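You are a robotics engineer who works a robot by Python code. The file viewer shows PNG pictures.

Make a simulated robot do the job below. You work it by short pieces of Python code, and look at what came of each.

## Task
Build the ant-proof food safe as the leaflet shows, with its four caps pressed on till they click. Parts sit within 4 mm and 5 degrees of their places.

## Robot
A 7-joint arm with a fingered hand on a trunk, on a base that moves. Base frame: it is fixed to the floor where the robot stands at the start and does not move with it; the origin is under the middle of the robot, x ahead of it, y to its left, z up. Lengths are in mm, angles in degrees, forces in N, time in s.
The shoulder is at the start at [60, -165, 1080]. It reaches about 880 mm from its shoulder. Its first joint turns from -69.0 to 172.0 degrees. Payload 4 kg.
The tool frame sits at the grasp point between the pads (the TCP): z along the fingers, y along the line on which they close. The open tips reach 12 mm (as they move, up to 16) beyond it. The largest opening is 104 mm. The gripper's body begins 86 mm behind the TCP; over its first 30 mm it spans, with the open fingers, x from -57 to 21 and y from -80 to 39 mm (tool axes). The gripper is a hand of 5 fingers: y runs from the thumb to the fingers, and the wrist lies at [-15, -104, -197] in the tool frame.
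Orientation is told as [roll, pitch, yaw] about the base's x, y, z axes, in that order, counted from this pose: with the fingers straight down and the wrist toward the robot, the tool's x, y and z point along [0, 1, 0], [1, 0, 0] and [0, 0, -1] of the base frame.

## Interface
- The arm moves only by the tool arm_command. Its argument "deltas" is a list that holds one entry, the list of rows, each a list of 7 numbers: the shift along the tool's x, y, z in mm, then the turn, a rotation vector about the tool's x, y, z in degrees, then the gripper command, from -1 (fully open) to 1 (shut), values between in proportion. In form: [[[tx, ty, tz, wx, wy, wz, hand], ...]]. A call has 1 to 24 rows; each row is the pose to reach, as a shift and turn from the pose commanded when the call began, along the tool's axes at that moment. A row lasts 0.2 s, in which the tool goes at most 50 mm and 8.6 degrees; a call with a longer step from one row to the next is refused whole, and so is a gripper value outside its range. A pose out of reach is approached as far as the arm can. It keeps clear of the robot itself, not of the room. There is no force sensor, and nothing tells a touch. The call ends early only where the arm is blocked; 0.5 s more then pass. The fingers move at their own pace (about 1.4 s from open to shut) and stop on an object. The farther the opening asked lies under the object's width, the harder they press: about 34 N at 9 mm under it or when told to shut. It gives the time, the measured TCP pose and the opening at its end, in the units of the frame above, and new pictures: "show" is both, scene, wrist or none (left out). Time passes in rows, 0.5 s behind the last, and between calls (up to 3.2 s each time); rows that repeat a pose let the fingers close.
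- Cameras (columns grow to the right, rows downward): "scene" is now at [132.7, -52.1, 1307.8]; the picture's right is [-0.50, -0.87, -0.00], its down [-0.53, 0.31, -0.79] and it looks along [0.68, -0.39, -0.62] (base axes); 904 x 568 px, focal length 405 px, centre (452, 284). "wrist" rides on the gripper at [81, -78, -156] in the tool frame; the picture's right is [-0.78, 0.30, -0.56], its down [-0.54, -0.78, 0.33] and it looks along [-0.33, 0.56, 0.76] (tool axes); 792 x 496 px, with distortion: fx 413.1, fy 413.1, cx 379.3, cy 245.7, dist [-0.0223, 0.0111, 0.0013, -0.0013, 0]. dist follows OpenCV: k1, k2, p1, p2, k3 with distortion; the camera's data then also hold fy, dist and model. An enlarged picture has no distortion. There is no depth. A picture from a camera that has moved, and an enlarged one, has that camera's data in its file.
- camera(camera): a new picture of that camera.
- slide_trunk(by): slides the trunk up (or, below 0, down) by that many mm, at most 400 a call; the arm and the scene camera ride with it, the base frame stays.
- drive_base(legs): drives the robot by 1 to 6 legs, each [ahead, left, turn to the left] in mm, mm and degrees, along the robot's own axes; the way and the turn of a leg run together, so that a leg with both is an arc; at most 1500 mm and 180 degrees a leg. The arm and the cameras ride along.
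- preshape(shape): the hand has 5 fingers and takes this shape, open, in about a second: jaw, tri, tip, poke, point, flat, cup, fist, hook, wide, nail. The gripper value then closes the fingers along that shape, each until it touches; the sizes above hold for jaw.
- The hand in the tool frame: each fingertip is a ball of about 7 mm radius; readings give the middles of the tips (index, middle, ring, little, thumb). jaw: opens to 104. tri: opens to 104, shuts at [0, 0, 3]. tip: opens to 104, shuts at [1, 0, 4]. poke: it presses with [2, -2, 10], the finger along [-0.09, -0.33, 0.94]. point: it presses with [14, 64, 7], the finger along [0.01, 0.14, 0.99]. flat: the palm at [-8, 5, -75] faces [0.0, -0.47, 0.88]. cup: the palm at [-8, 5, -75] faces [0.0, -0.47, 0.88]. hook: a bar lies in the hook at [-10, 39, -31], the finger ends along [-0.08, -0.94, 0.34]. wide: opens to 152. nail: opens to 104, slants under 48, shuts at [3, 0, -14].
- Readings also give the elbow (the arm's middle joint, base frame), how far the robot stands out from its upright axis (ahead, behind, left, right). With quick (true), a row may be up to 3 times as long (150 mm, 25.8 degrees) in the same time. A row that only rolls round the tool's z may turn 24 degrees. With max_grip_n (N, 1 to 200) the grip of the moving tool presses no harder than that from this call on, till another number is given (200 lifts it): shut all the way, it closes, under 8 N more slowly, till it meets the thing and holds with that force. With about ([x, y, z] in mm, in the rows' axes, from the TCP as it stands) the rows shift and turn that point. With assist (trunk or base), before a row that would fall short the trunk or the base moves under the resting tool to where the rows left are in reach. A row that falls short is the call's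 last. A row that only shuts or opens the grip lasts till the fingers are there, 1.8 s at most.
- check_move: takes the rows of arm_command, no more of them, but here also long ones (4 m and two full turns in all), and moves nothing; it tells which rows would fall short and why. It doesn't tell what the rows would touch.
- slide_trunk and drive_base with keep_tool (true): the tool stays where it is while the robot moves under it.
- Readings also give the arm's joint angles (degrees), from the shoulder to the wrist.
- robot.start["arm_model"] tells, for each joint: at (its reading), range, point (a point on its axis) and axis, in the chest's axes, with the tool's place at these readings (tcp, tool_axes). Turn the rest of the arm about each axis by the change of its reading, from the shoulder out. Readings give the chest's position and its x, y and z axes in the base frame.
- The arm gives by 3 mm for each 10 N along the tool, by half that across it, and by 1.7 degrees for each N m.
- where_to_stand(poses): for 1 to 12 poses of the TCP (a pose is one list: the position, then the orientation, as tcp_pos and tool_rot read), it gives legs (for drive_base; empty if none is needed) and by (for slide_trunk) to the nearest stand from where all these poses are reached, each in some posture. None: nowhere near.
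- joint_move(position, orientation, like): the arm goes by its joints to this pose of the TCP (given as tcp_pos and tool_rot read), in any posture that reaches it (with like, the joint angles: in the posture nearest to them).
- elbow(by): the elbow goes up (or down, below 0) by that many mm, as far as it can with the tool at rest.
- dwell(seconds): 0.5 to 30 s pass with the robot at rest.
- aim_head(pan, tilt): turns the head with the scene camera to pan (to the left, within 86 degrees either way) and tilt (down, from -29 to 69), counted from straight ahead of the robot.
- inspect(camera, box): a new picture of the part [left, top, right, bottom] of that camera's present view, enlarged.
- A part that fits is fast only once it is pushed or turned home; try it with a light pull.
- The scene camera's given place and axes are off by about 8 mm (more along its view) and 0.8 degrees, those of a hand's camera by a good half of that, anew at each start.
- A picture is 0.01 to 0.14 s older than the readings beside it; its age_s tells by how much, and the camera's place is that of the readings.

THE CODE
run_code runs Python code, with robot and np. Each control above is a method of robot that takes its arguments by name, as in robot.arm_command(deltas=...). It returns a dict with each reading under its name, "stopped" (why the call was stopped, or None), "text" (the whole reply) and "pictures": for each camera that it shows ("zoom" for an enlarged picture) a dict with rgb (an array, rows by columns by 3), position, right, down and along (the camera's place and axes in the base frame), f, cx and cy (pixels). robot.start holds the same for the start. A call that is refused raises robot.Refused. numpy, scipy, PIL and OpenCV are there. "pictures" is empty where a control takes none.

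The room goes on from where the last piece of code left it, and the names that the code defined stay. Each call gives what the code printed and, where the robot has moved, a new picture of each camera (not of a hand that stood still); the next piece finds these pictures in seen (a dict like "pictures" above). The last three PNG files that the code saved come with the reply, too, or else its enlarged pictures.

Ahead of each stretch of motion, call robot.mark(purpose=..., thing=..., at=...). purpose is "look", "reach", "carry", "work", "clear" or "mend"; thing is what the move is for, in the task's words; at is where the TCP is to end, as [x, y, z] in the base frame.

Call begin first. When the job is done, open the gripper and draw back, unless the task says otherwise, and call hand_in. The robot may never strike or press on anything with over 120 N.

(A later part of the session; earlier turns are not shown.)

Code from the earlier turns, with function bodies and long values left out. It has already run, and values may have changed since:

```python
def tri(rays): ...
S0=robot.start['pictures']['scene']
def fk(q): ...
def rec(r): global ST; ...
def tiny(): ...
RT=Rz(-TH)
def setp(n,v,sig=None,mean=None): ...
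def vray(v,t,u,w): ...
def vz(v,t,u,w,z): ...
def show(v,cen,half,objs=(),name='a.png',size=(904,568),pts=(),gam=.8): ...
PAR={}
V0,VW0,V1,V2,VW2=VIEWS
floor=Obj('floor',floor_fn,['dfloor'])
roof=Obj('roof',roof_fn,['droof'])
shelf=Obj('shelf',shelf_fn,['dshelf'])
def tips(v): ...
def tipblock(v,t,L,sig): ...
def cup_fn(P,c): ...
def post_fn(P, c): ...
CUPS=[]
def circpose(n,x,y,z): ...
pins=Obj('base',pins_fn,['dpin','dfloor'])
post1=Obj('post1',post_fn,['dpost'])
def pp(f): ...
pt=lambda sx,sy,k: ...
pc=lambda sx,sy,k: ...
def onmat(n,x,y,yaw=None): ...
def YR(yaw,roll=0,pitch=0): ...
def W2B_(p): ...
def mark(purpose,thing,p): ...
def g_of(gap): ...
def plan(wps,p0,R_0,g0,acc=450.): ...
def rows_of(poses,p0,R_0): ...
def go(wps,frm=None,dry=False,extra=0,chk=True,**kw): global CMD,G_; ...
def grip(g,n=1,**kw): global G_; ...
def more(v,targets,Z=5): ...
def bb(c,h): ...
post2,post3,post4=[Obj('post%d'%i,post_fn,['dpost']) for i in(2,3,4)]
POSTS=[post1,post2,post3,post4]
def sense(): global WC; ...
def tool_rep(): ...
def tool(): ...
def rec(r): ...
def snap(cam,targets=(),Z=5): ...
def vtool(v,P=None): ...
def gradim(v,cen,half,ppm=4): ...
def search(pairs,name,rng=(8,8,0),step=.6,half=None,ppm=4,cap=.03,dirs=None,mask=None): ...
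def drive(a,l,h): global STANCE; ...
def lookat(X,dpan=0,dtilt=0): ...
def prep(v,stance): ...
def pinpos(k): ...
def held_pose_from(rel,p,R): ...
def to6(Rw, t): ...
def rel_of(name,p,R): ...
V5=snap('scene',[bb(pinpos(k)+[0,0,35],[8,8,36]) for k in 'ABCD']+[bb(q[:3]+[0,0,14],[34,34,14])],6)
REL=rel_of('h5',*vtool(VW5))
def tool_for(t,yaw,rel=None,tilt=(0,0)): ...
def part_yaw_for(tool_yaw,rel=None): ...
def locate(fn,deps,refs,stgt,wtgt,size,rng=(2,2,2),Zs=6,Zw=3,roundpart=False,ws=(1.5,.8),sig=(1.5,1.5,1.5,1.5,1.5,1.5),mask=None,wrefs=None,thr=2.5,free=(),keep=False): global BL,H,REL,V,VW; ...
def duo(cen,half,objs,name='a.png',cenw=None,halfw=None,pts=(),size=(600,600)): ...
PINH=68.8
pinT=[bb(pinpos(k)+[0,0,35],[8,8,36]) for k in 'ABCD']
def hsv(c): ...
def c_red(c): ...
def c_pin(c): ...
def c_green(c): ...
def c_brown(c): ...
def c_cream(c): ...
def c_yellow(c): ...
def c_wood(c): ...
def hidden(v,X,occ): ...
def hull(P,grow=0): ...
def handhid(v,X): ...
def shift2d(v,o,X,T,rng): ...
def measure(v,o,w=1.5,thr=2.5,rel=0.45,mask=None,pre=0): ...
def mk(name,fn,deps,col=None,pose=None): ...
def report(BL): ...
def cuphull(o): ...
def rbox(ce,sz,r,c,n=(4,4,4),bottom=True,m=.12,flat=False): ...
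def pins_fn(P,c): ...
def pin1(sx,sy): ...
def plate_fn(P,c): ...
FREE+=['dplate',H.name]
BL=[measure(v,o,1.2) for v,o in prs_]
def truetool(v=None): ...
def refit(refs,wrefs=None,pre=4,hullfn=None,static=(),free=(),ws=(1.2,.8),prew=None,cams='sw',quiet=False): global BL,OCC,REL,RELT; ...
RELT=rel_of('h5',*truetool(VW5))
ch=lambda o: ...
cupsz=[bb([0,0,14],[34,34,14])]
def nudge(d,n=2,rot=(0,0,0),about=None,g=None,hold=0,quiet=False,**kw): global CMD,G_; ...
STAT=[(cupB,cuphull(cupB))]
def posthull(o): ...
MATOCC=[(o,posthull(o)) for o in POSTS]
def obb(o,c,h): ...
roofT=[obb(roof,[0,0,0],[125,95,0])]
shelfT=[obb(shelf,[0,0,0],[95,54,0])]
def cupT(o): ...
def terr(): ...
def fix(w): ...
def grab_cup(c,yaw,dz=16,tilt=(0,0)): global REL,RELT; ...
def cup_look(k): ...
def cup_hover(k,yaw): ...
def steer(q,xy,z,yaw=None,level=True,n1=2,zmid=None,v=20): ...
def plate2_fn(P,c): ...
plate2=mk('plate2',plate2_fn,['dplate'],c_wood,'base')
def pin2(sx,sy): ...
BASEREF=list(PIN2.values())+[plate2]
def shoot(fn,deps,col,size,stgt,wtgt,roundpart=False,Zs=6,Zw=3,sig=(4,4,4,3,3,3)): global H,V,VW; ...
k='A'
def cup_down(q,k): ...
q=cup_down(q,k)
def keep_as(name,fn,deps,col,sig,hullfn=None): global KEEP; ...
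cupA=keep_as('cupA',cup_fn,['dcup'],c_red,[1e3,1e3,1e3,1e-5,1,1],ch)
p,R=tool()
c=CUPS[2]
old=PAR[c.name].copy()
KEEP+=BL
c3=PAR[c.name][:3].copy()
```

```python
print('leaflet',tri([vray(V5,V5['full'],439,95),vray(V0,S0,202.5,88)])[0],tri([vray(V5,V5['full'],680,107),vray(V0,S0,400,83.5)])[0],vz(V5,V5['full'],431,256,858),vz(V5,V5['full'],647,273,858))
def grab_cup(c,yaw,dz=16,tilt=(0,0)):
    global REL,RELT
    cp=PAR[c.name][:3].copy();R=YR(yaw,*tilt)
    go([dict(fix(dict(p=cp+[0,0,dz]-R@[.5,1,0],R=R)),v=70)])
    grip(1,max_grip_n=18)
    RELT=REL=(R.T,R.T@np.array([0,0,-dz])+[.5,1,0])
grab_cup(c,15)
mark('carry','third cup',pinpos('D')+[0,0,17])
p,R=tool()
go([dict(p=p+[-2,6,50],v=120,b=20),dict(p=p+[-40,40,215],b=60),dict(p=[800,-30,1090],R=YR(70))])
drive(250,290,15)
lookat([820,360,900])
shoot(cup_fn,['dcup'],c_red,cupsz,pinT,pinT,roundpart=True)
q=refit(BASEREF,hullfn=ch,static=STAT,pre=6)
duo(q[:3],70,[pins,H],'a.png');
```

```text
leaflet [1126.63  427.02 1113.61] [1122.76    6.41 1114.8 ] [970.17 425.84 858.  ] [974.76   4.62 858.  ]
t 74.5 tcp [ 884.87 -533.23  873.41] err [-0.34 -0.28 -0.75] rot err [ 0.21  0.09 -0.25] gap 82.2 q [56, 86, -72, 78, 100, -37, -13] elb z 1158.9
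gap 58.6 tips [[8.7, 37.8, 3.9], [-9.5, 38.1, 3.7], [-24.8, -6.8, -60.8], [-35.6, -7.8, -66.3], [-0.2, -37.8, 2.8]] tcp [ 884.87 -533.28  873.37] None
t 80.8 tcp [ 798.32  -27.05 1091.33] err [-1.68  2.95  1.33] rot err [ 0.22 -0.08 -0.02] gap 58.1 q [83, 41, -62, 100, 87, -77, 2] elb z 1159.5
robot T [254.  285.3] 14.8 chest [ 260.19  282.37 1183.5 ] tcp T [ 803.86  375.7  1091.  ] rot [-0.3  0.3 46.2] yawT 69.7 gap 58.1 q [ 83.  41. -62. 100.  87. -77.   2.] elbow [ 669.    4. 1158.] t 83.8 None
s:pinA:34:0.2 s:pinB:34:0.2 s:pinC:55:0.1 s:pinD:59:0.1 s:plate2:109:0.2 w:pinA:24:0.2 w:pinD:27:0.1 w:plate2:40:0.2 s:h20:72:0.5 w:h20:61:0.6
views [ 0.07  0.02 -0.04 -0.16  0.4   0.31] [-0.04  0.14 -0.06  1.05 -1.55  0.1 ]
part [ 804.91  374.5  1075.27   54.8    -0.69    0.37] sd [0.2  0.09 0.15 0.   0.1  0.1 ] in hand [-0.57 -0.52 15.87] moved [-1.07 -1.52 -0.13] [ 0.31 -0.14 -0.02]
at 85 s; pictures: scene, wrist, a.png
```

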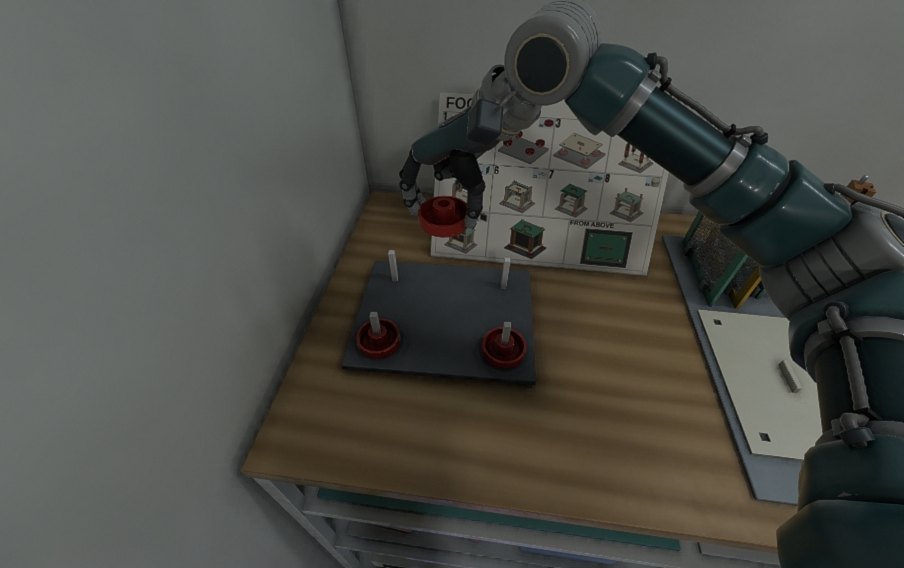

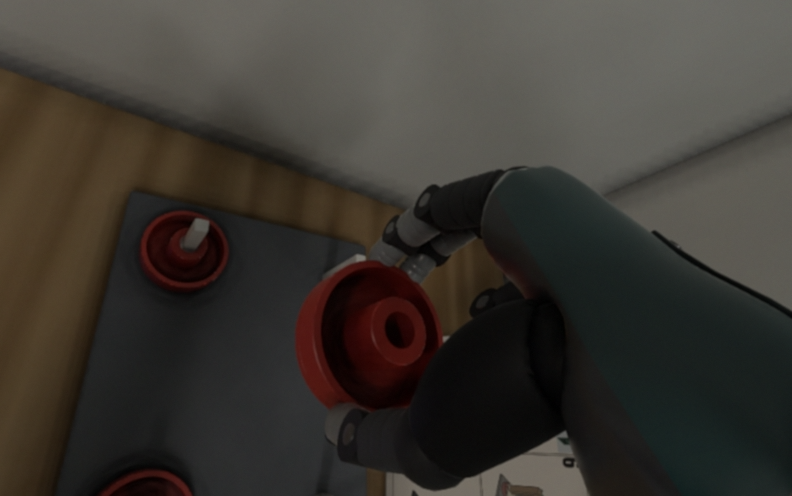

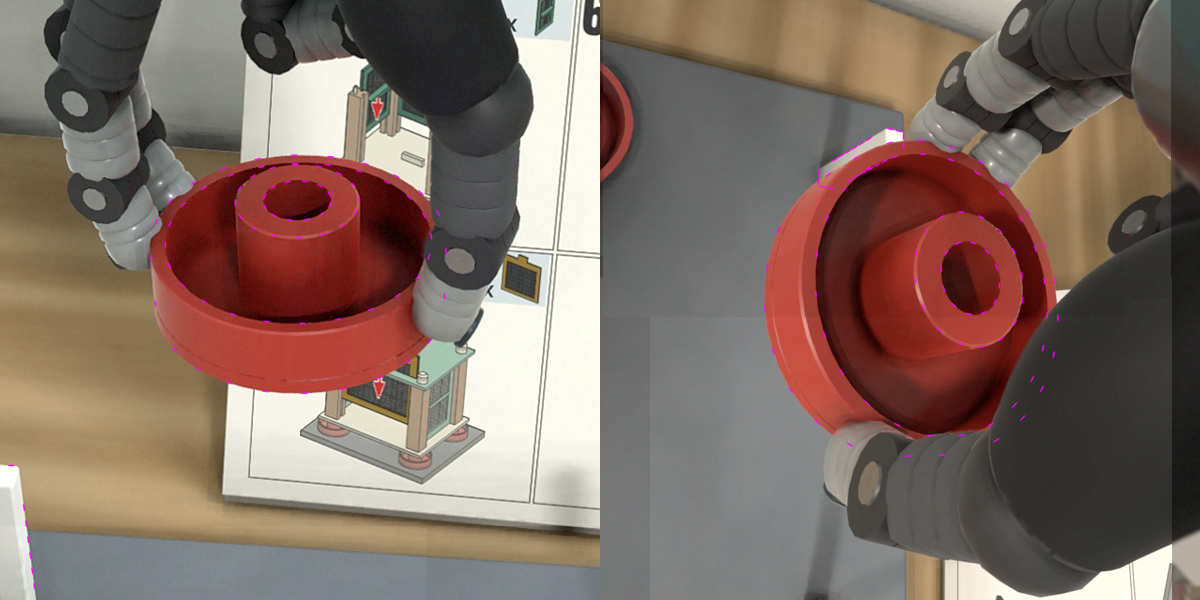

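```python
KEEP+=BL;FREE.append(H.name)
k='D';q=cup_hover(k,90);q_=q.copy()
r=rec(robot.dwell(seconds=1))
q=cup_look(k);print('crept',q-q_)
duo(q[:3]-[0,0,20],90,BASEREF+[H],'a.png');
```

```text
t 87.5 tcp [886.72 478.75 960.72] err [ 1.09 -0.15  0.17] rot err [-0.09 -0.32  0.06] gap 56.7 q [76, 18, -66, 60, 91, -71, -40] elb z 1109.6
s:pinA:34:0.2 s:pinB:33:0.2 s:pinC:51:0.2 s:pinD:37:0.1 s:plate2:107:0.2 w:pinA:30:0.6 w:pinD:5:1.5 w:plate2:27:0.3 s:h21:73:0.5 w:h21:60:0.6
views [ 0.06  0.03 -0.03 -0.23  0.28  0.37] [-1.08 -0.13 -0.33  1.69 -5.8   0.58]
part [886.86 480.31 946.59  75.06  -0.35   0.66] sd [0.13 0.09 0.13 0.   0.12 0.11] in hand [-0.24 -0.47 15.92] moved [0.33 0.05 0.05] [-0.4   0.4  -0.28]
offset [ 0.26  0.27 10.66]
s:pinA:34:0.2 s:pinB:33:0.2 s:pinC:51:0.2 s:pinD:38:0.1 s:plate2:107:0.2 w:pinA:30:0.6 w:pinD:5:1.2 w:plate2:29:0.3 s:h22:73:0.5 w:h22:60:0.6
views [ 0.06  0.03 -0.04 -0.32  0.27  0.29] [-1.04 -0.13 -0.31  1.75 -5.19  0.6 ]
part [887.16 479.92 946.37  75.04  -0.32   0.64] sd [0.14 0.09 0.13 0.   0.12 0.12] in hand [-0.22 -0.51 15.88] moved [ 0.02 -0.04 -0.04] [ 0.05 -0.02  0.  ]
offset [ 0.56 -0.13 10.43]
crept [ 0.3  -0.39 -0.22 -0.02  0.03 -0.02]
at 88 s; pictures: scene, wrist, a.png
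```

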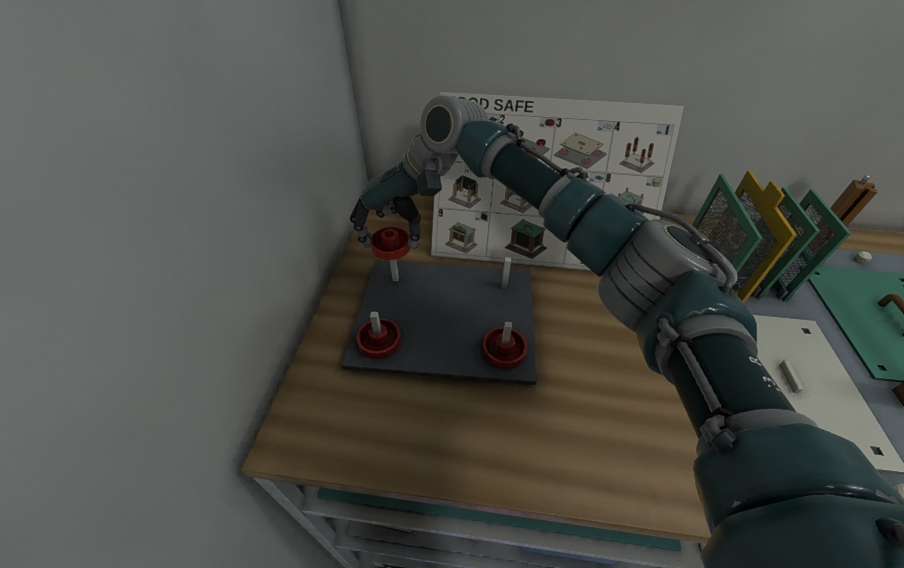

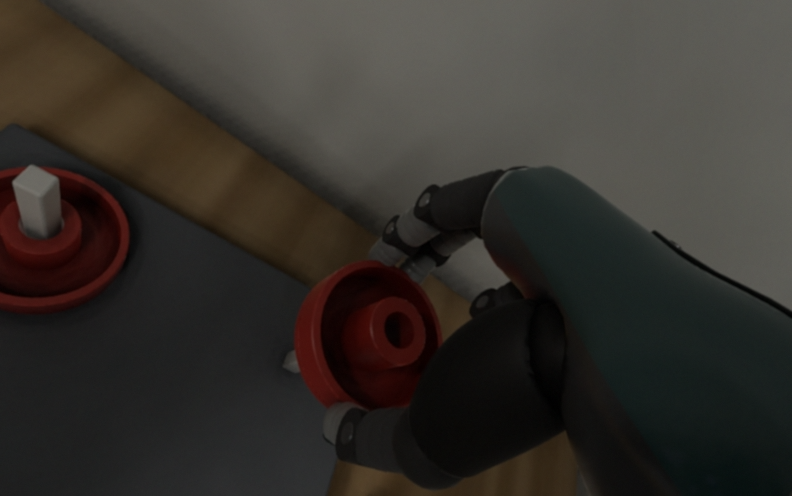

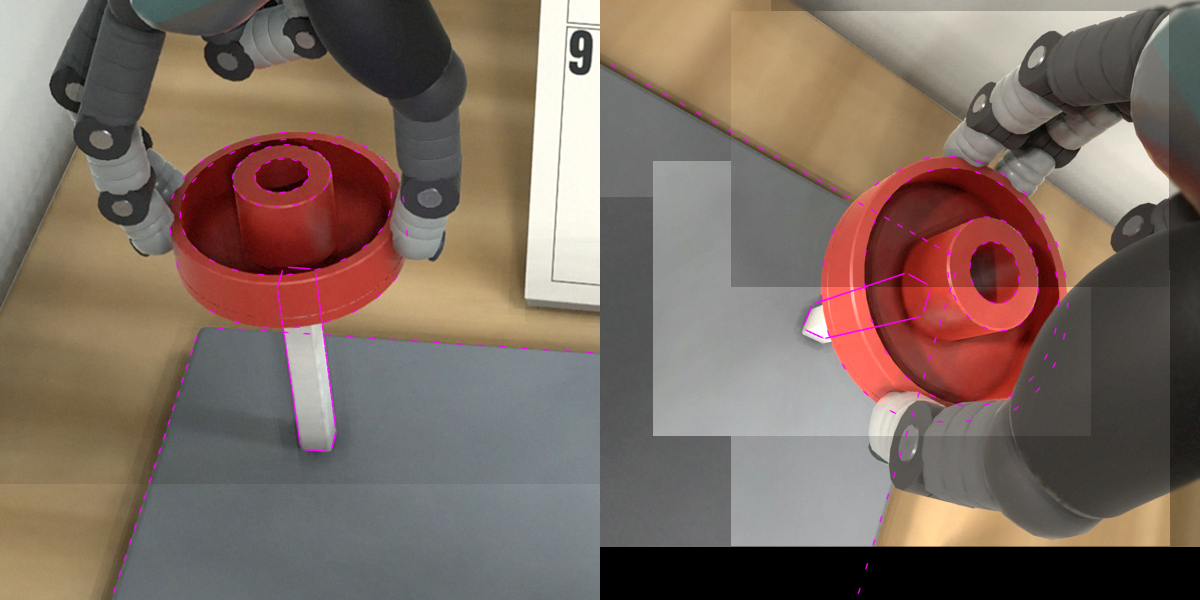

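```python
src=open('lib7.py').read()
a=src.index('def shift2d');b=src.index('def mk(')
s2=src[a:b].replace("    S=s.mean(1)","    col2=getattr(o,'col2',None)\n    if col2: s=s*cv2.dilate(col2(t['rgb']).astype(np.uint8),np.ones((5,5),np.uint8))[U[...,1],U[...,0]]\n    S=s.mean(1)")
s2=s2.replace("cg=col(pr) if col else None","cg=col(pr) if col else None;c2=o.col2(pr) if getattr(o,'col2',None) else np.ones(pr.shape[:2],bool)").replace("(cg is None or cg[j,q-6] or cg[j,q+6])","(cg is None or (cg[j,q-6] and c2[j,q+6]) or (cg[j,q+6] and c2[j,q-6]))")
open('lib11.py','w').write(s2);exec(s2)
def c_gray(c): h,s,v=hsv(c);return (s<.2)|((h>170)&(h<260)&(s<.4))
plate2.col2=c_gray
PAR['v%d'%VW['id']][:]=0
q=refit(BASEREF+[cupA],hullfn=ch,static=STAT);print('offset',q[:3]-pinpos(k)-[0,0,PINH])
show(VW,pinpos('D')+[-50,0,20],150,BASEREF+[H,cupA],'a.png');
```

```text
s:pinA:34:0.3 s:pinB:33:0.2 s:pinC:51:0.2 s:pinD:38:0.1 s:plate2:107:0.4 s:cupA:69:2.0 w:pinA:30:0.3 w:pinD:7:0.4 w:plate2:29:0.4 w:cupA:44:3.1 s:h22:73:0.4 w:h22:60:0.7
views [ 0.05  0.03 -0.02 -0.38  0.03  0.14] [-0.07  0.14 -0.03  1.16 -2.24 -0.01]
part [887.13 480.11 946.48  75.04  -0.07   0.04] sd [0.12 0.08 0.12 0.   0.12 0.11] in hand [-0.23 -0.68 15.77] moved [-0.01 -0.16 -0.11] [ 0.35 -0.15  0.24]
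offset [ 0.52  0.06 10.54]
at 88 s; pictures: a.png
```

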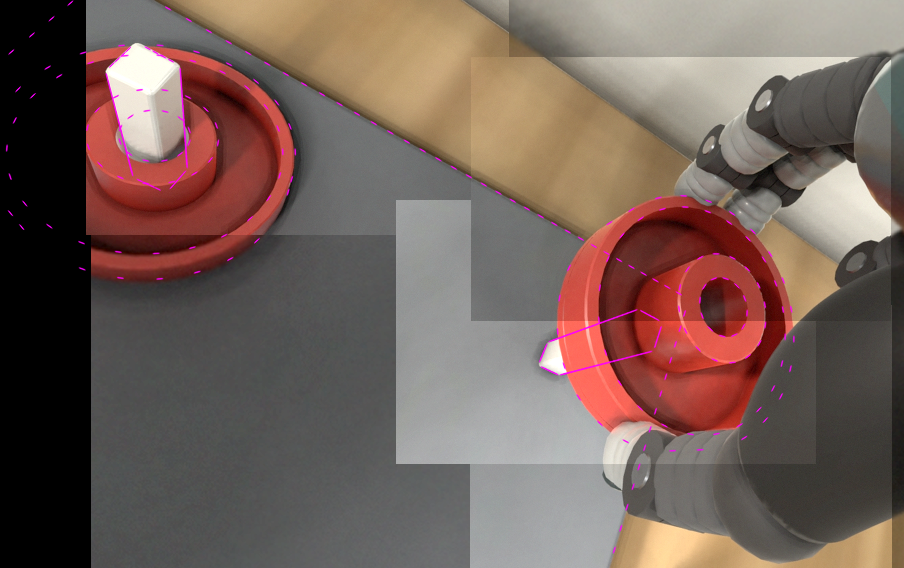

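```python
q=refit(BASEREF,hullfn=ch,static=STAT,pre=0);KEEP+=BL;FREE.append(H.name)
def cup_insert(q,k):
    r0=RELT[1].copy()
    steer(q,pinpos(k),pinpos(k)[2]+PINH-3)
    q=cup_look(k)
    if q[2]-pinpos(k)[2]-PINH<-2 and np.linalg.norm(RELT[1]-r0)<1: q=cup_down(q,k)
    else: print('NOT IN')
    return q
q=cup_insert(q,k);tiny()
```

```text
s:pinA:34:0.2 s:pinB:33:0.2 s:pinC:51:0.2 s:pinD:38:0.1 s:plate2:107:0.2 w:pinA:31:0.2 w:pinD:7:0.4 w:plate2:29:0.1 s:h22:73:0.4 w:h22:61:0.7
views [ 0.06  0.03 -0.03 -0.25  0.23  0.28] [ 0.03  0.06 -0.03  1.48 -1.76  0.12]
part [887.36 480.19 946.21  75.04  -0.03  -0.01] sd [0.13 0.09 0.12 0.   0.12 0.11] in hand [-0.28 -0.62 15.87] moved [-0.06  0.06  0.1 ] [-0.03 -0.07  0.09]
t 89.6 tcp [885.5  479.7  945.92] err [-0.46  1.13 -1.43] rot err [ 0.06  0.09 -0.05] gap 56.7 q [75, 18, -66, 60, 91, -70, -41] elb z 1104.0
s:pinA:34:0.2 s:pinB:33:0.2 s:pinC:52:0.2 s:pinD:27:0.2 s:plate2:102:0.2 w:pinA:31:0.3 w:plate2:29:0.2 s:h23:73:0.3 w:h23:60:0.6
views [ 0.06  0.02 -0.03 -0.26  0.31  0.17] [-0.03  0.07 -0.13  1.68 -1.58 -1.25]
part [886.08 480.15 932.72  74.99  -0.01  -0.02] sd [0.12 0.09 0.12 0.   0.12 0.11] in hand [-0.26 -0.65 15.76] moved [ 0.02 -0.03 -0.11] [-0.03 -0.02  0.04]
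offset [-0.52  0.11 -3.22]
t 91.3 tcp [884.05 478.19 883.6 ] err [-1.97 -1.41  2.66] rot err [ 0.   -0.01  0.02] gap 57.2 q [69, 17, -66, 57, 89, -65, -45] elb z 1074.4
s:pinA:34:0.2 s:pinB:34:0.2 s:pinC:53:0.2 s:pinD:25:0.1 s:plate2:98:0.2 w:pinA:15:0.1 w:pinD:23:0.3 w:plate2:27:0.1 s:h24:66:0.3 w:h24:50:0.7
views [ 0.05  0.02 -0.03 -0.2   0.11  0.32] [ 0.03  0.05 -0.08  1.6  -1.11  0.59]
part [885.68 479.59 868.56  75.01   0.1   -0.21] sd [0.09 0.08 0.12 0.   0.14 0.12] in hand [-0.68 -0.49 15.98] moved [-0.42  0.16  0.22] [-0.17 -0.   -0.  ]
offset [ -0.92  -0.46 -67.38]
at 91 s; pictures: scene, wrist, t.png
```

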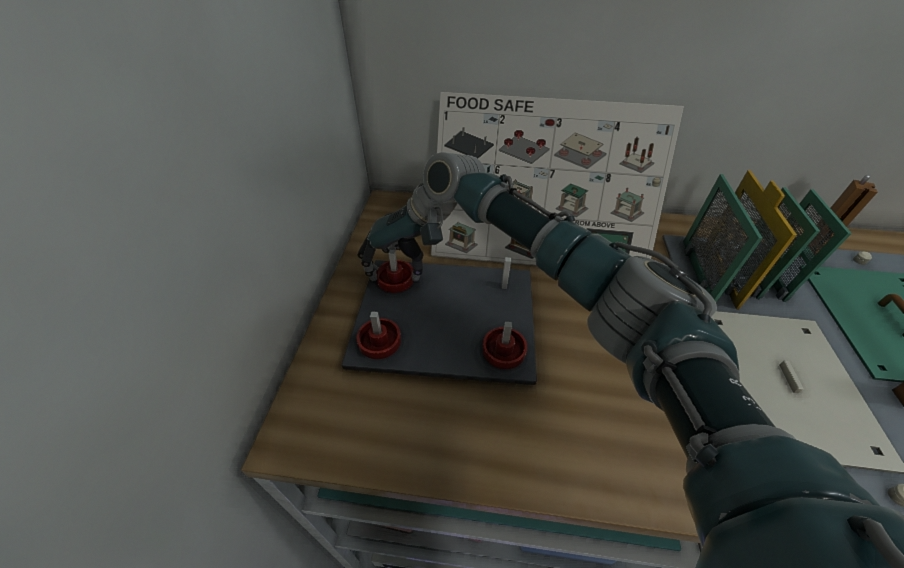

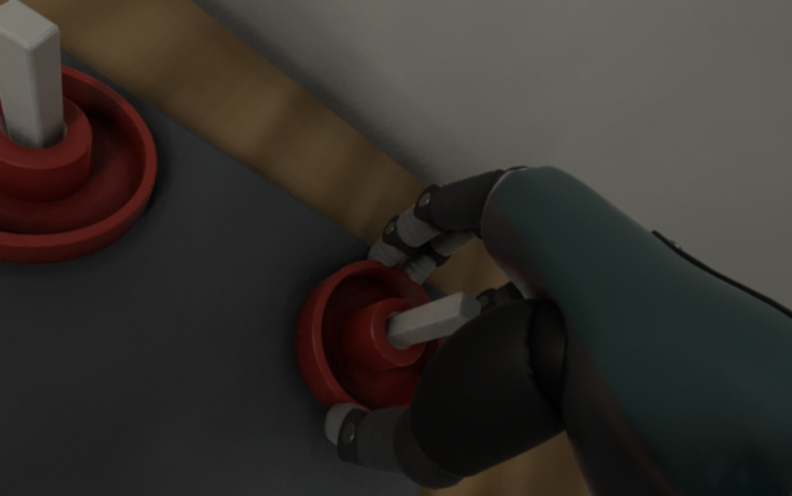

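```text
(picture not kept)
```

```python
KEEP+=BL;FREE.append(H.name)
setp('cupD',np.r_[pinpos('D'),0,0,0],[1e3,1e3,1e3,1e-5,1,1]);cupD=mk('cupD',cup_fn,['dcup'],c_red);STAT.append((cupD,cuphull(cupD)))
p,R=tool();mark('clear','third cup',p+[0,0,110])
grip(g_of(82))
c=CUPS[3];mark('reach','fourth cup',PAR[c.name][:3]+[0,0,16])
go([dict(p=p+[0,0,130],b=40),dict(p=[900,100,1095],R=YR(-10))])
drive(250,-330,15)
lookat([1000,-480,880])
old=PAR[c.name].copy();onmat(c.name,*old[:2])
shoot(None,None,None,None,roofT+cupT(c)+[obb(o,[0,0,90],[15,15,90]) for o in POSTS],roofT+cupT(c),Zs=4,Zw=2.5)
refit([roof,c]+POSTS,[roof,c,post2],static=MATOCC,free=[c.name]);print(PAR[c.name]-old,terr())
KEEP+=BL
tt=show(V,[1000,-560,920],150,[c]+POSTS,'a.png')
```

```text
gap 82.6 tips [[8.0, 48.1, 3.9], [-8.2, 47.8, 3.9], [-24.7, -7.1, -56.8], [-37.2, -7.6, -64.4], [-0.2, -49.3, 3.0]] tcp [884.18 478.21 883.88] None
t 97.3 tcp [ 903.76  100.34 1092.52] err [ 3.76  0.34 -2.48] rot err [ 0.2   0.34 -0.14] gap 82.6 q [83, 65, -62, 101, 59, -91, 54] elb z 1176.1
robot T [ 253.2 -339.7] 14.3 chest [ 260.32 -346.65 1187.2 ] tcp T [ 903.33 -525.92 1094.3 ] rot [  0.2   0.4 -33.5] yawT -10.0 gap 82.6 q [ 83.  64. -62. 101.  59. -91.  54.] elbow [ 590. -738. 1175.] t 101.7 None
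s:roof:88:0.7 s:cup4:76:0.3 s:post1:56:0.3 s:post2:71:0.2 s:post3:50:0.2 s:post4:61:0.2 w:roof:50:0.3 w:cup4:76:0.2 w:post2:41:0.4
views [-0.03 -0.03 -0.03 -0.44  0.21 -0.3 ] [0.11 0.06 0.03 0.46 1.96 0.78]
[-0.51  0.25  0.27  0.    0.    0.  ] (array([-0.87, -1.51, -0.83]), array([-0.02, -0.13,  0.02]))
at 103 s; pictures: scene, wrist, a.png
```

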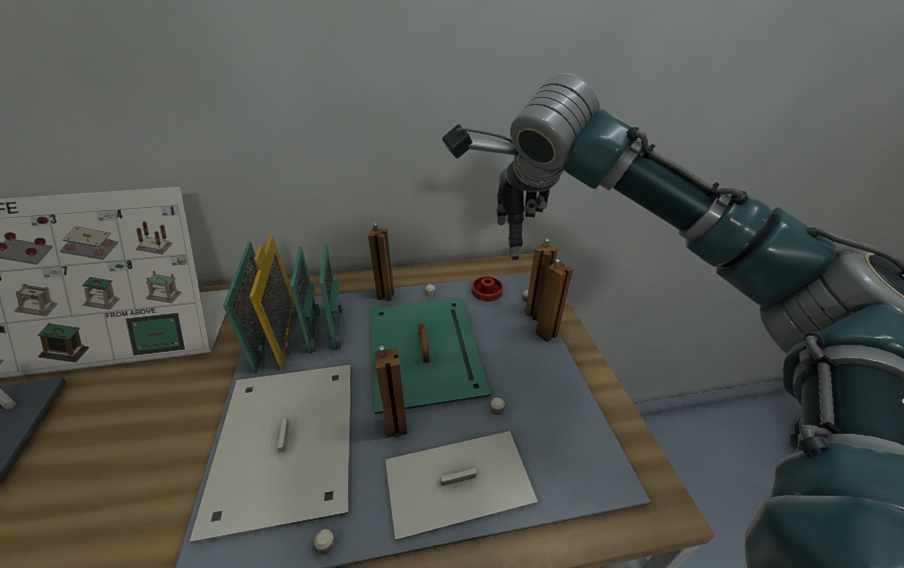

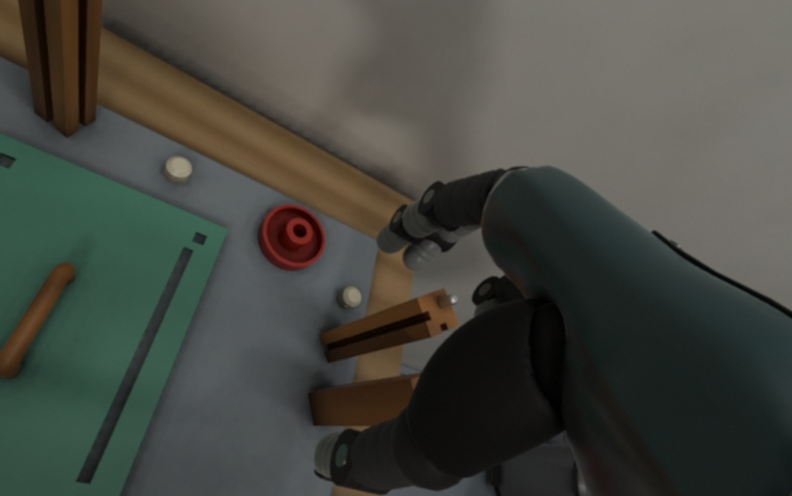

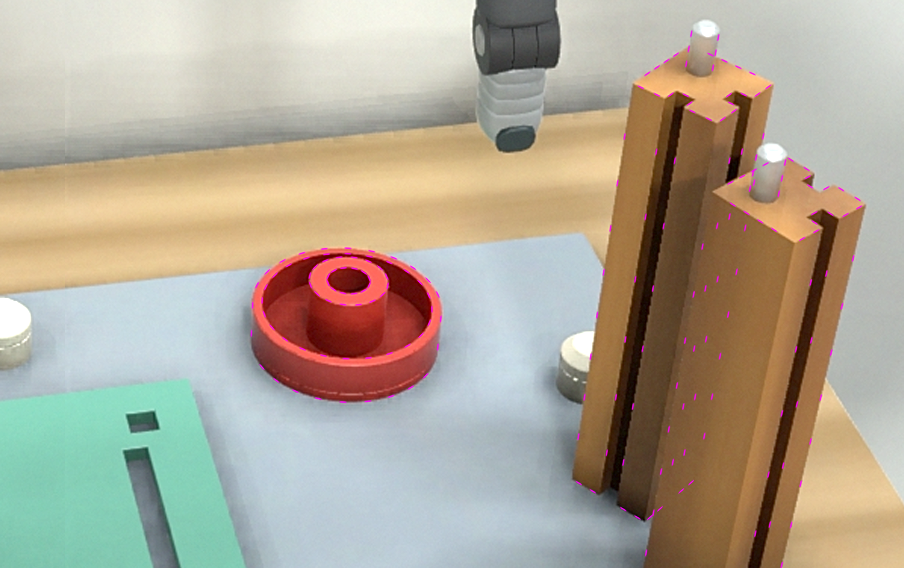

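```python
VM=V;VWM=VW
more(VM,[bb([985,-150,950],[95,85,100]),obb(floor,[0,0,5],[125,95,10]),obb(shelf,[0,0,5],[95,54,10])],4)
CAPXY=[vz(VM,VM['full'],*u,868) for u in [(324,540),(498,405),(430,289)]]+[vz(VWM,VWM['tiles'][0],349,297,868)];print(CAPXY)
more(VM,[bb(x,12) for x in CAPXY]+[obb(roof,[0,0,15],[40,10,20])],6);more(VWM,[bb(x,12) for x in CAPXY[2:]],5)
c4=PAR[c.name][:3].copy()
go([fix(dict(p=c4+[-15,15,150],R=YR(-18),b=50)),fix(dict(p=c4+[0,0,52],v=120))])
shoot(None,None,None,None,roofT+cupT(c)+[obb(post4,[0,0,130],[60,60,60])],roofT+cupT(c),Zs=4,Zw=2)
refit([roof,post1,post2],[roof,c,post2],static=MATOCC,free=[c.name]);print(PAR[c.name]-old,terr(),truetool()[0]-PAR[c.name][:3])
show(V,[960,-570,1000],170,[post3,post4],'a.png');
```

```text
[array([ 607.55, -221.99,  868.  ]), array([ 756.17, -482.87,  868.  ]), array([1067.06, -416.98,  868.  ]), array([1010.71, -617.78,  868.  ])]
t 105.3 tcp [1051.24 -537.02  909.18] err [ 0.41  0.95 -1.65] rot err [0.2  0.02 0.02] gap 82.6 q [71, 45, -68, 59, 46, -65, 51] elb z 1113.1
s:roof:88:0.6 s:post1:57:0.4 s:post2:72:0.4 w:roof:15:0.6 w:cup4:76:0.5
views [-0.03 -0.02 -0.   -0.1   0.01 -0.45] [-0.11  0.15 -0.09  0.99  1.72 -0.89]
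[-1.13  0.55  0.27  0.    0.    0.  ] (array([-2.2 , -1.33,  0.89]), array([-0.17,  0.09, -0.04])) [-0.31  0.83 52.07]
at 105 s; pictures: scene, wrist, a.png
```

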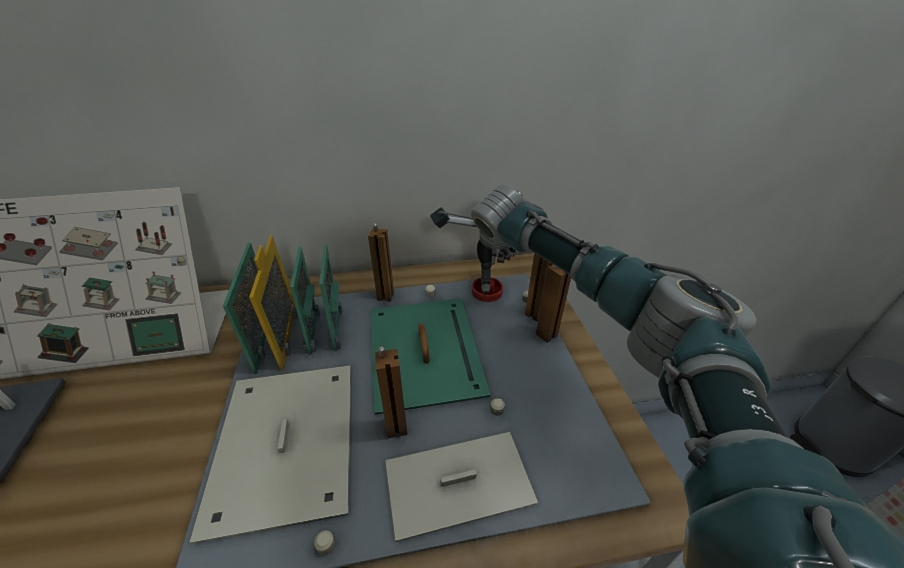

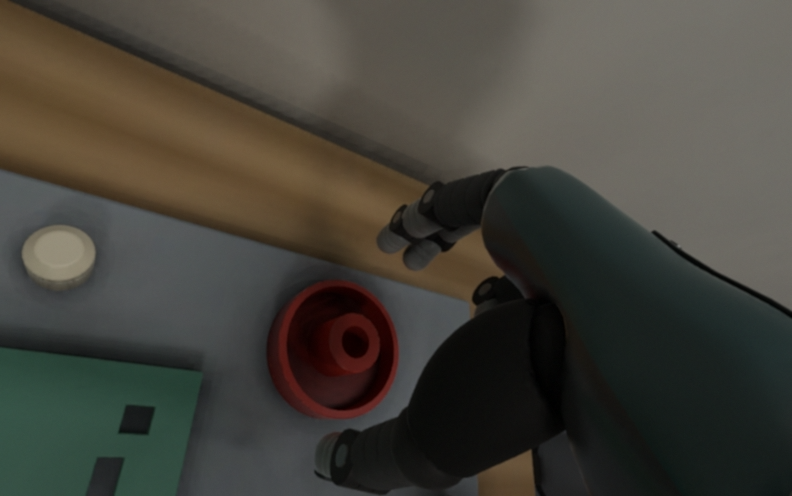

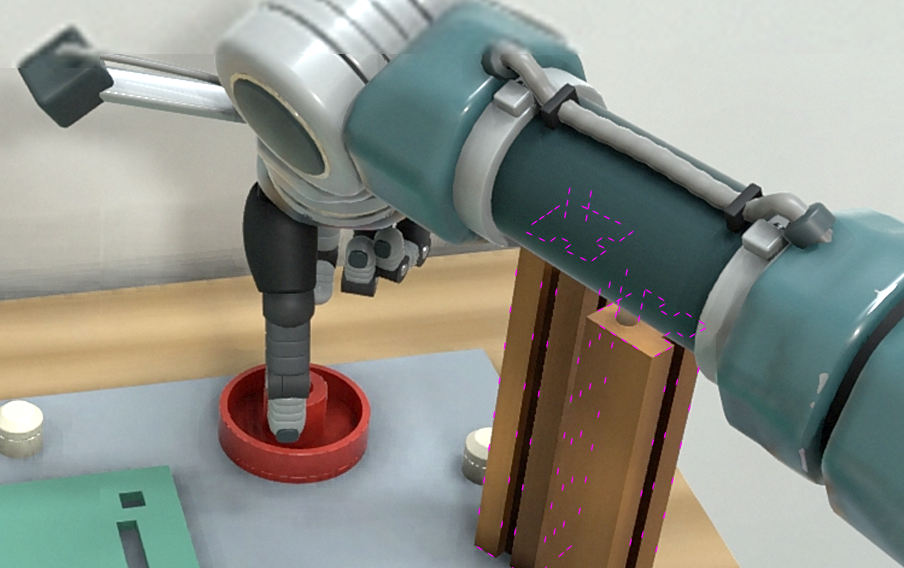

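```python
def armpts(q=None):
    q=ST['joint angles'] if q is None else q;p,R,P=fk(np.array(q,float));C=np.array(ST['chest axes']).T
    return (np.vstack([P,p])@C.T+np.array(ST['chest position']))@RT.T
def segdist(A,B,X):
    d=B-A;t=np.clip((X-A)@d/(d@d),0,1);return np.linalg.norm(X-A-t[:,None]*d,axis=1)
def postpts(o):
    R,t=o.RT();return np.vstack([bb([0,0,z],[15,15,0]) for z in (160,130,100)]+[[[5,5,176]]])@R.T+t
P=armpts();print(P.round(0))
for dz in (0,-36):
    E=P[3]+[0,0,dz*.5];Wr=P[5]+[0,0,dz]
    print(dz,[(o.name,segdist(E,Wr,postpts(o)).min().round(0),segdist(Wr,P[6]+[0,0,dz],postpts(o)).min().round(0)) for o in POSTS])
tiny()
```

```text
[[ 341. -417. 1188.]
 [ 358. -485. 1188.]
 [ 443. -537. 1164.]
 [ 651. -642. 1112.]
 [ 751. -614. 1107.]
 [ 945. -516. 1109.]
 [ 977. -527. 1065.]
 [1049. -534.  911.]]
0 [('post1', np.float64(254.0), np.float64(270.0)), ('post2', np.float64(234.0), np.float64(216.0)), ('post3', np.float64(122.0), np.float64(85.0)), ('post4', np.float64(105.0), np.float64(111.0))]
-36 [('post1', np.float64(244.0), np.float64(260.0)), ('post2', np.float64(222.0), np.float64(212.0)), ('post3', np.float64(99.0), np.float64(72.0)), ('post4', np.float64(85.0), np.float64(100.0))]
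at 105 s; pictures: t.png
```

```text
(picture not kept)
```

```python
grab_cup(c,-18)
mark('carry','fourth cup',pinpos('C')+[0,0,17])
p,R=tool()
go([dict(p=p+[-3,5,60],v=120,b=25),dict(p=p+[-50,40,222],b=60),dict(p=[850,-370,1095],R=YR(60))])
drive(250,290,15)
lookat([820,360,900])
shoot(cup_fn,['dcup'],c_red,cupsz,pinT,pinT,roundpart=True)
q=refit(BASEREF,hullfn=ch,static=STAT,pre=6)
duo(q[:3],70,[pins,H],'a.png');
```

```text
t 107.2 tcp [1052.8  -540.76  874.13] err [ 2.35 -2.75  1.03] rot err [-0.12 -0.07 -0.02] gap 82.6 q [68, 44, -68, 57, 45, -61, 52] elb z 1100.2
gap 62.5 tips [[8.4, 37.6, 4.0], [-9.1, 38.5, 3.9], [-24.9, -6.9, -55.8], [-35.7, -8.4, -62.2], [0.1, -40.1, 2.8]] tcp [1052.22 -540.97  872.87] None
t 112.9 tcp [ 849.82 -369.71 1098.62] err [-0.18  0.29  3.62] rot err [-0.26 -0.07  0.14] gap 58.1 q [79, 54, -56, 98, 89, -79, -4] elb z 1161.5
robot T [254.1 291.3] 15.0 chest [ 255.82  285.38 1190.6 ] tcp T [ 845.21  268.82 1098.1 ] rot [-0.1  0.2 37.4] yawT 60.9 gap 58.1 q [ 79.  54. -56.  98.  89. -79.  -4.] elbow [ 628.  -53. 1160.] t 116.8 None
s:pinA:34:0.2 s:pinB:34:0.2 s:pinC:53:0.2 s:pinD:34:0.1 s:plate2:105:0.2 w:pinA:34:0.3 w:pinB:29:0.5 w:pinC:14:0.3 w:pinD:34:0.3 w:plate2:126:0.4 s:h25:73:0.5 w:h25:62:0.7
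views [ 0.08  0.02 -0.03 -0.26  0.45  0.31] [ 0.02  0.3  -0.13  0.39 -1.76 -0.24]
part [ 843.51  268.82 1082.53   78.81    0.43    0.22] sd [0.13 0.08 0.12 0.   0.09 0.1 ] in hand [ 1.55 -1.03 15.88] moved [ 1.05 -2.03 -0.12] [0.19 0.59 0.01]
at 118 s; pictures: scene, wrist, a.png
```

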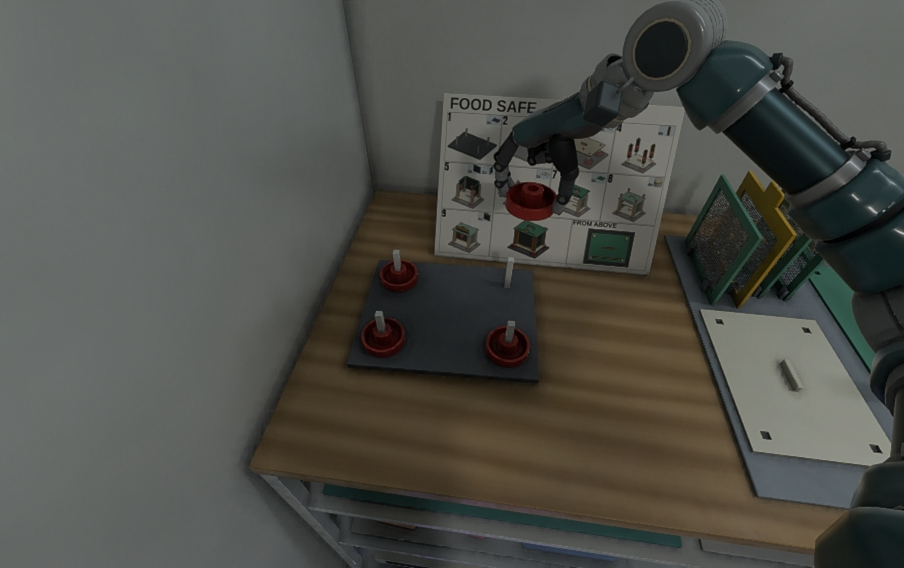

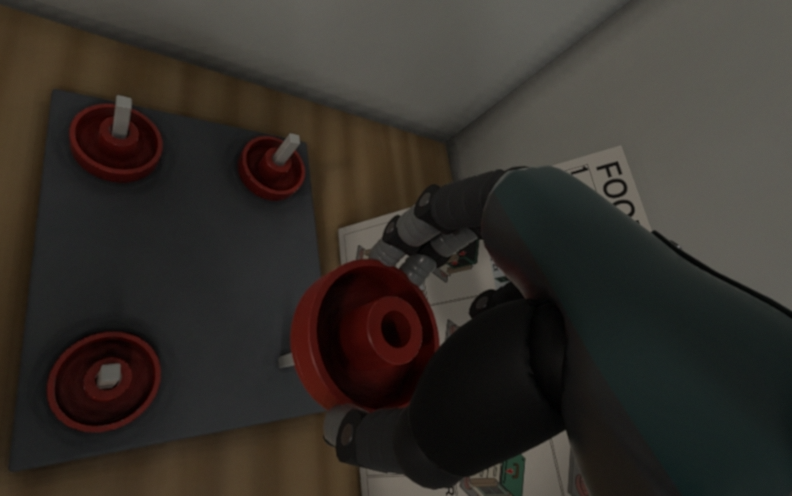

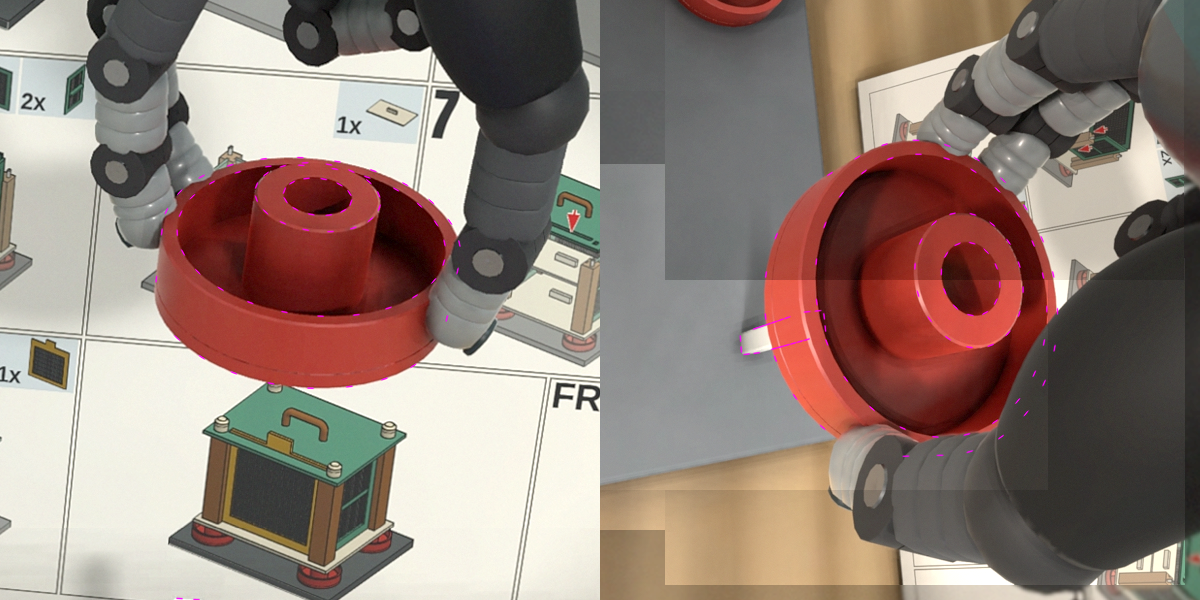

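```python
KEEP+=BL;FREE.append(H.name)
k='C';q=cup_hover(k,80)
duo(q[:3]-[0,0,20],90,BASEREF+[H],'a.png');
```

```text
t 120.0 tcp [896.2  278.86 961.2 ] err [ 0.86 -0.4   0.93] rot err [ 0.01 -0.05  0.05] gap 58.1 q [67, 46, -57, 79, 94, -72, -40] elb z 1101.0
s:pinA:34:0.2 s:pinB:34:0.3 s:pinC:31:0.2 s:pinD:34:0.1 s:plate2:103:0.1 w:pinB:6:1.0 w:pinC:8:0.2 w:pinD:34:0.2 w:plate2:42:0.8 s:h26:74:0.4 w:h26:62:0.6
views [ 0.05  0.01 -0.01 -0.06  0.15  0.26] [ 0.    0.17 -0.06  0.54 -2.11  0.27]
part [894.94 280.34 946.29  98.05   0.08   0.06] sd [0.15 0.07 0.15 0.   0.1  0.12] in hand [ 1.45 -0.92 16.02] moved [-0.1   0.11  0.14] [ 0.05 -0.03 -0.02]
offset [ 0.82  0.15 10.35]
at 120 s; pictures: scene, wrist, a.png
```

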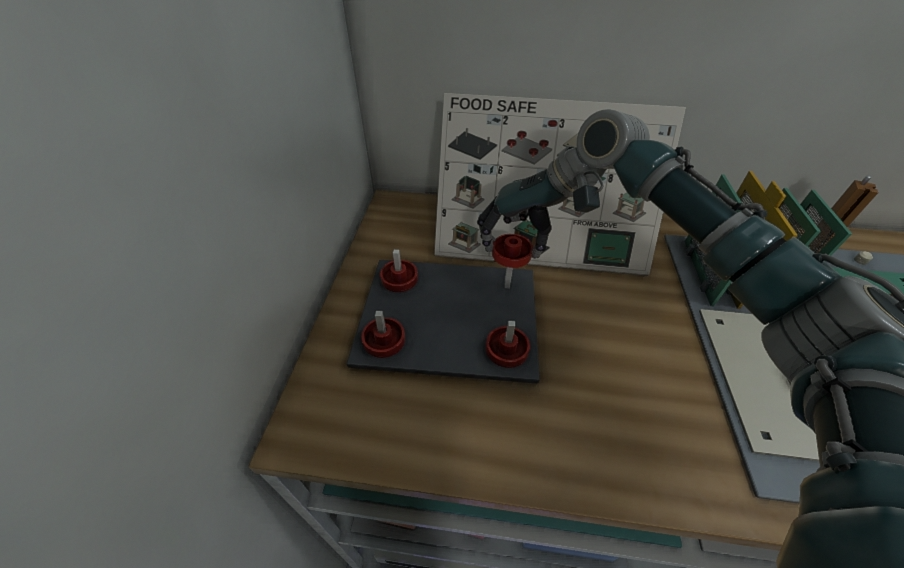

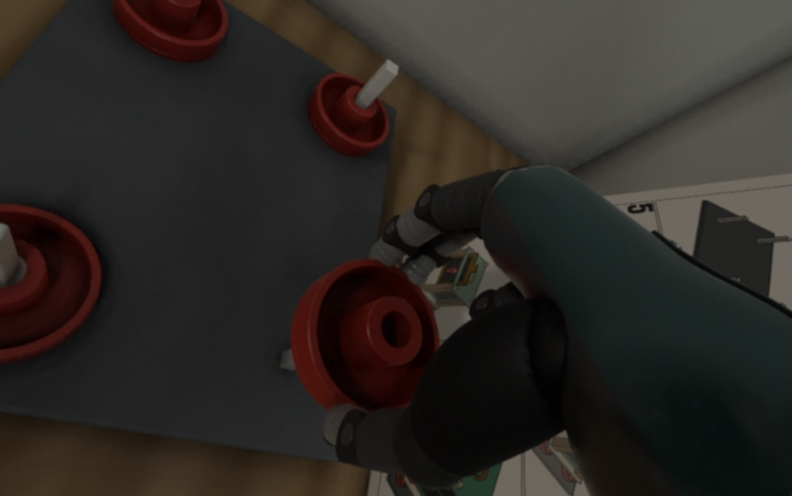

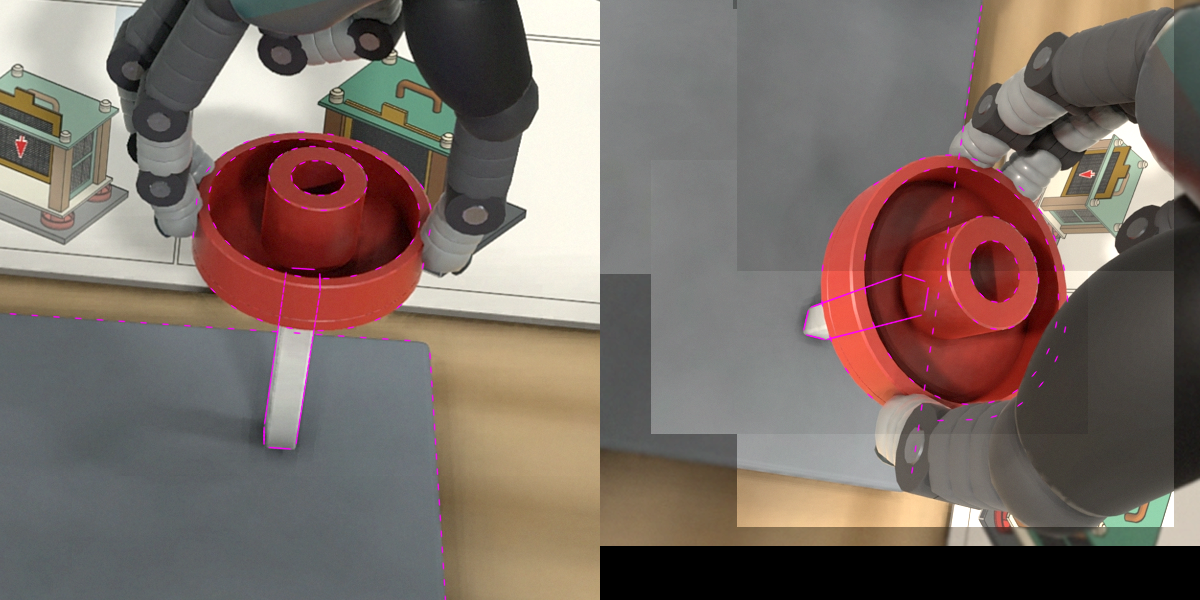

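```python
KEEP+=BL;FREE.append(H.name)
q=cup_insert(q,k);tiny()
```

```text
t 121.4 tcp [894.67 278.84 948.14] err [-0.69  0.15  0.29] rot err [-0.06  0.06 -0.11] gap 58.6 q [66, 46, -59, 79, 94, -70, -41] elb z 1097.7
s:pinA:34:0.2 s:pinB:34:0.2 s:pinC:21:0.2 s:pinD:34:0.1 s:plate2:98:0.1 w:pinB:3:1.6 w:pinD:34:0.2 w:plate2:36:0.5 s:h27:75:0.3 w:h27:60:0.8
views [ 0.06  0.01 -0.03 -0.22  0.2   0.28] [ 0.06 -0.03 -0.08  1.45 -1.34  1.  ]
part [894.48 279.93 932.68  97.94  -0.15   0.05] sd [0.2  0.07 0.19 0.   0.1  0.13] in hand [ 1.1  -1.15 15.97] moved [-0.34 -0.23 -0.05] [-0.14 -0.36  0.11]
offset [ 0.36 -0.25 -3.26]
t 123.3 tcp [895.85 278.69 882.41] err [ 1.51 -0.39 -0.79] rot err [ 0.02 -0.11  0.02] gap 57.1 q [60, 45, -59, 76, 93, -65, -45] elb z 1075.9
s:pinA:34:0.2 s:pinB:34:0.2 s:pinC:30:0.2 s:pinD:34:0.1 s:plate2:92:0.1 w:pinC:23:0.3 w:pinD:13:0.1 w:plate2:16:0.2 s:h28:68:0.4 w:h28:50:0.7
views [ 0.06  0.02 -0.03 -0.25  0.22  0.25] [ 0.02  0.03 -0.09  0.53 -2.76  0.68]
part [894.7  280.5  867.35  97.96  -0.14   0.28] sd [0.13 0.07 0.13 0.   0.13 0.13] in hand [ 0.81 -1.23 15.86] moved [-0.3  -0.08 -0.1 ] [ 0.26 -0.05 -0.03]
offset [  0.58   0.32 -68.59]
at 123 s; pictures: scene, wrist, t.png
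```

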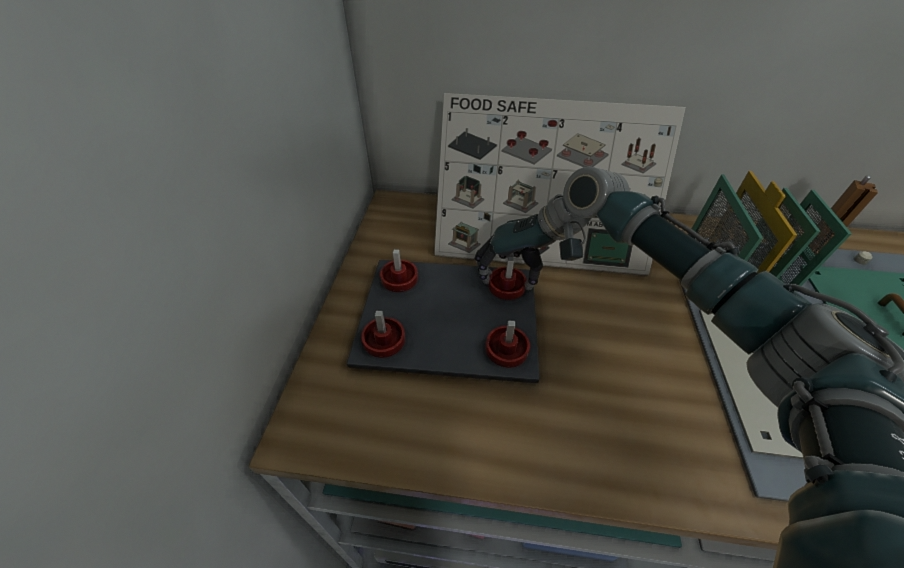

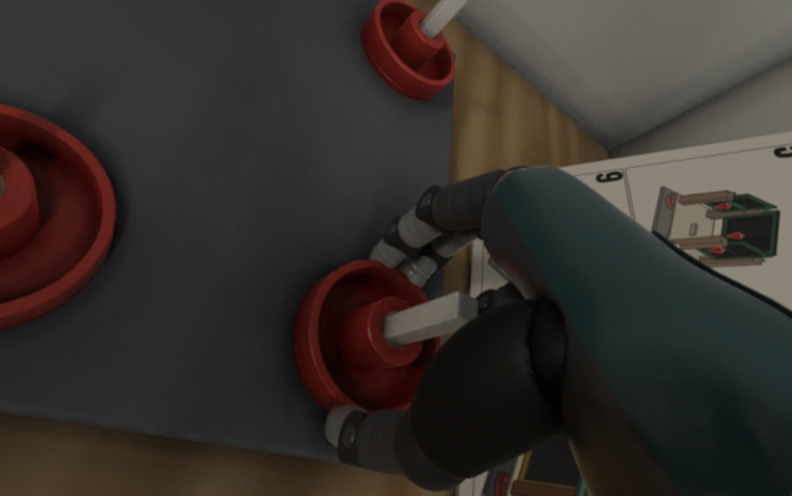

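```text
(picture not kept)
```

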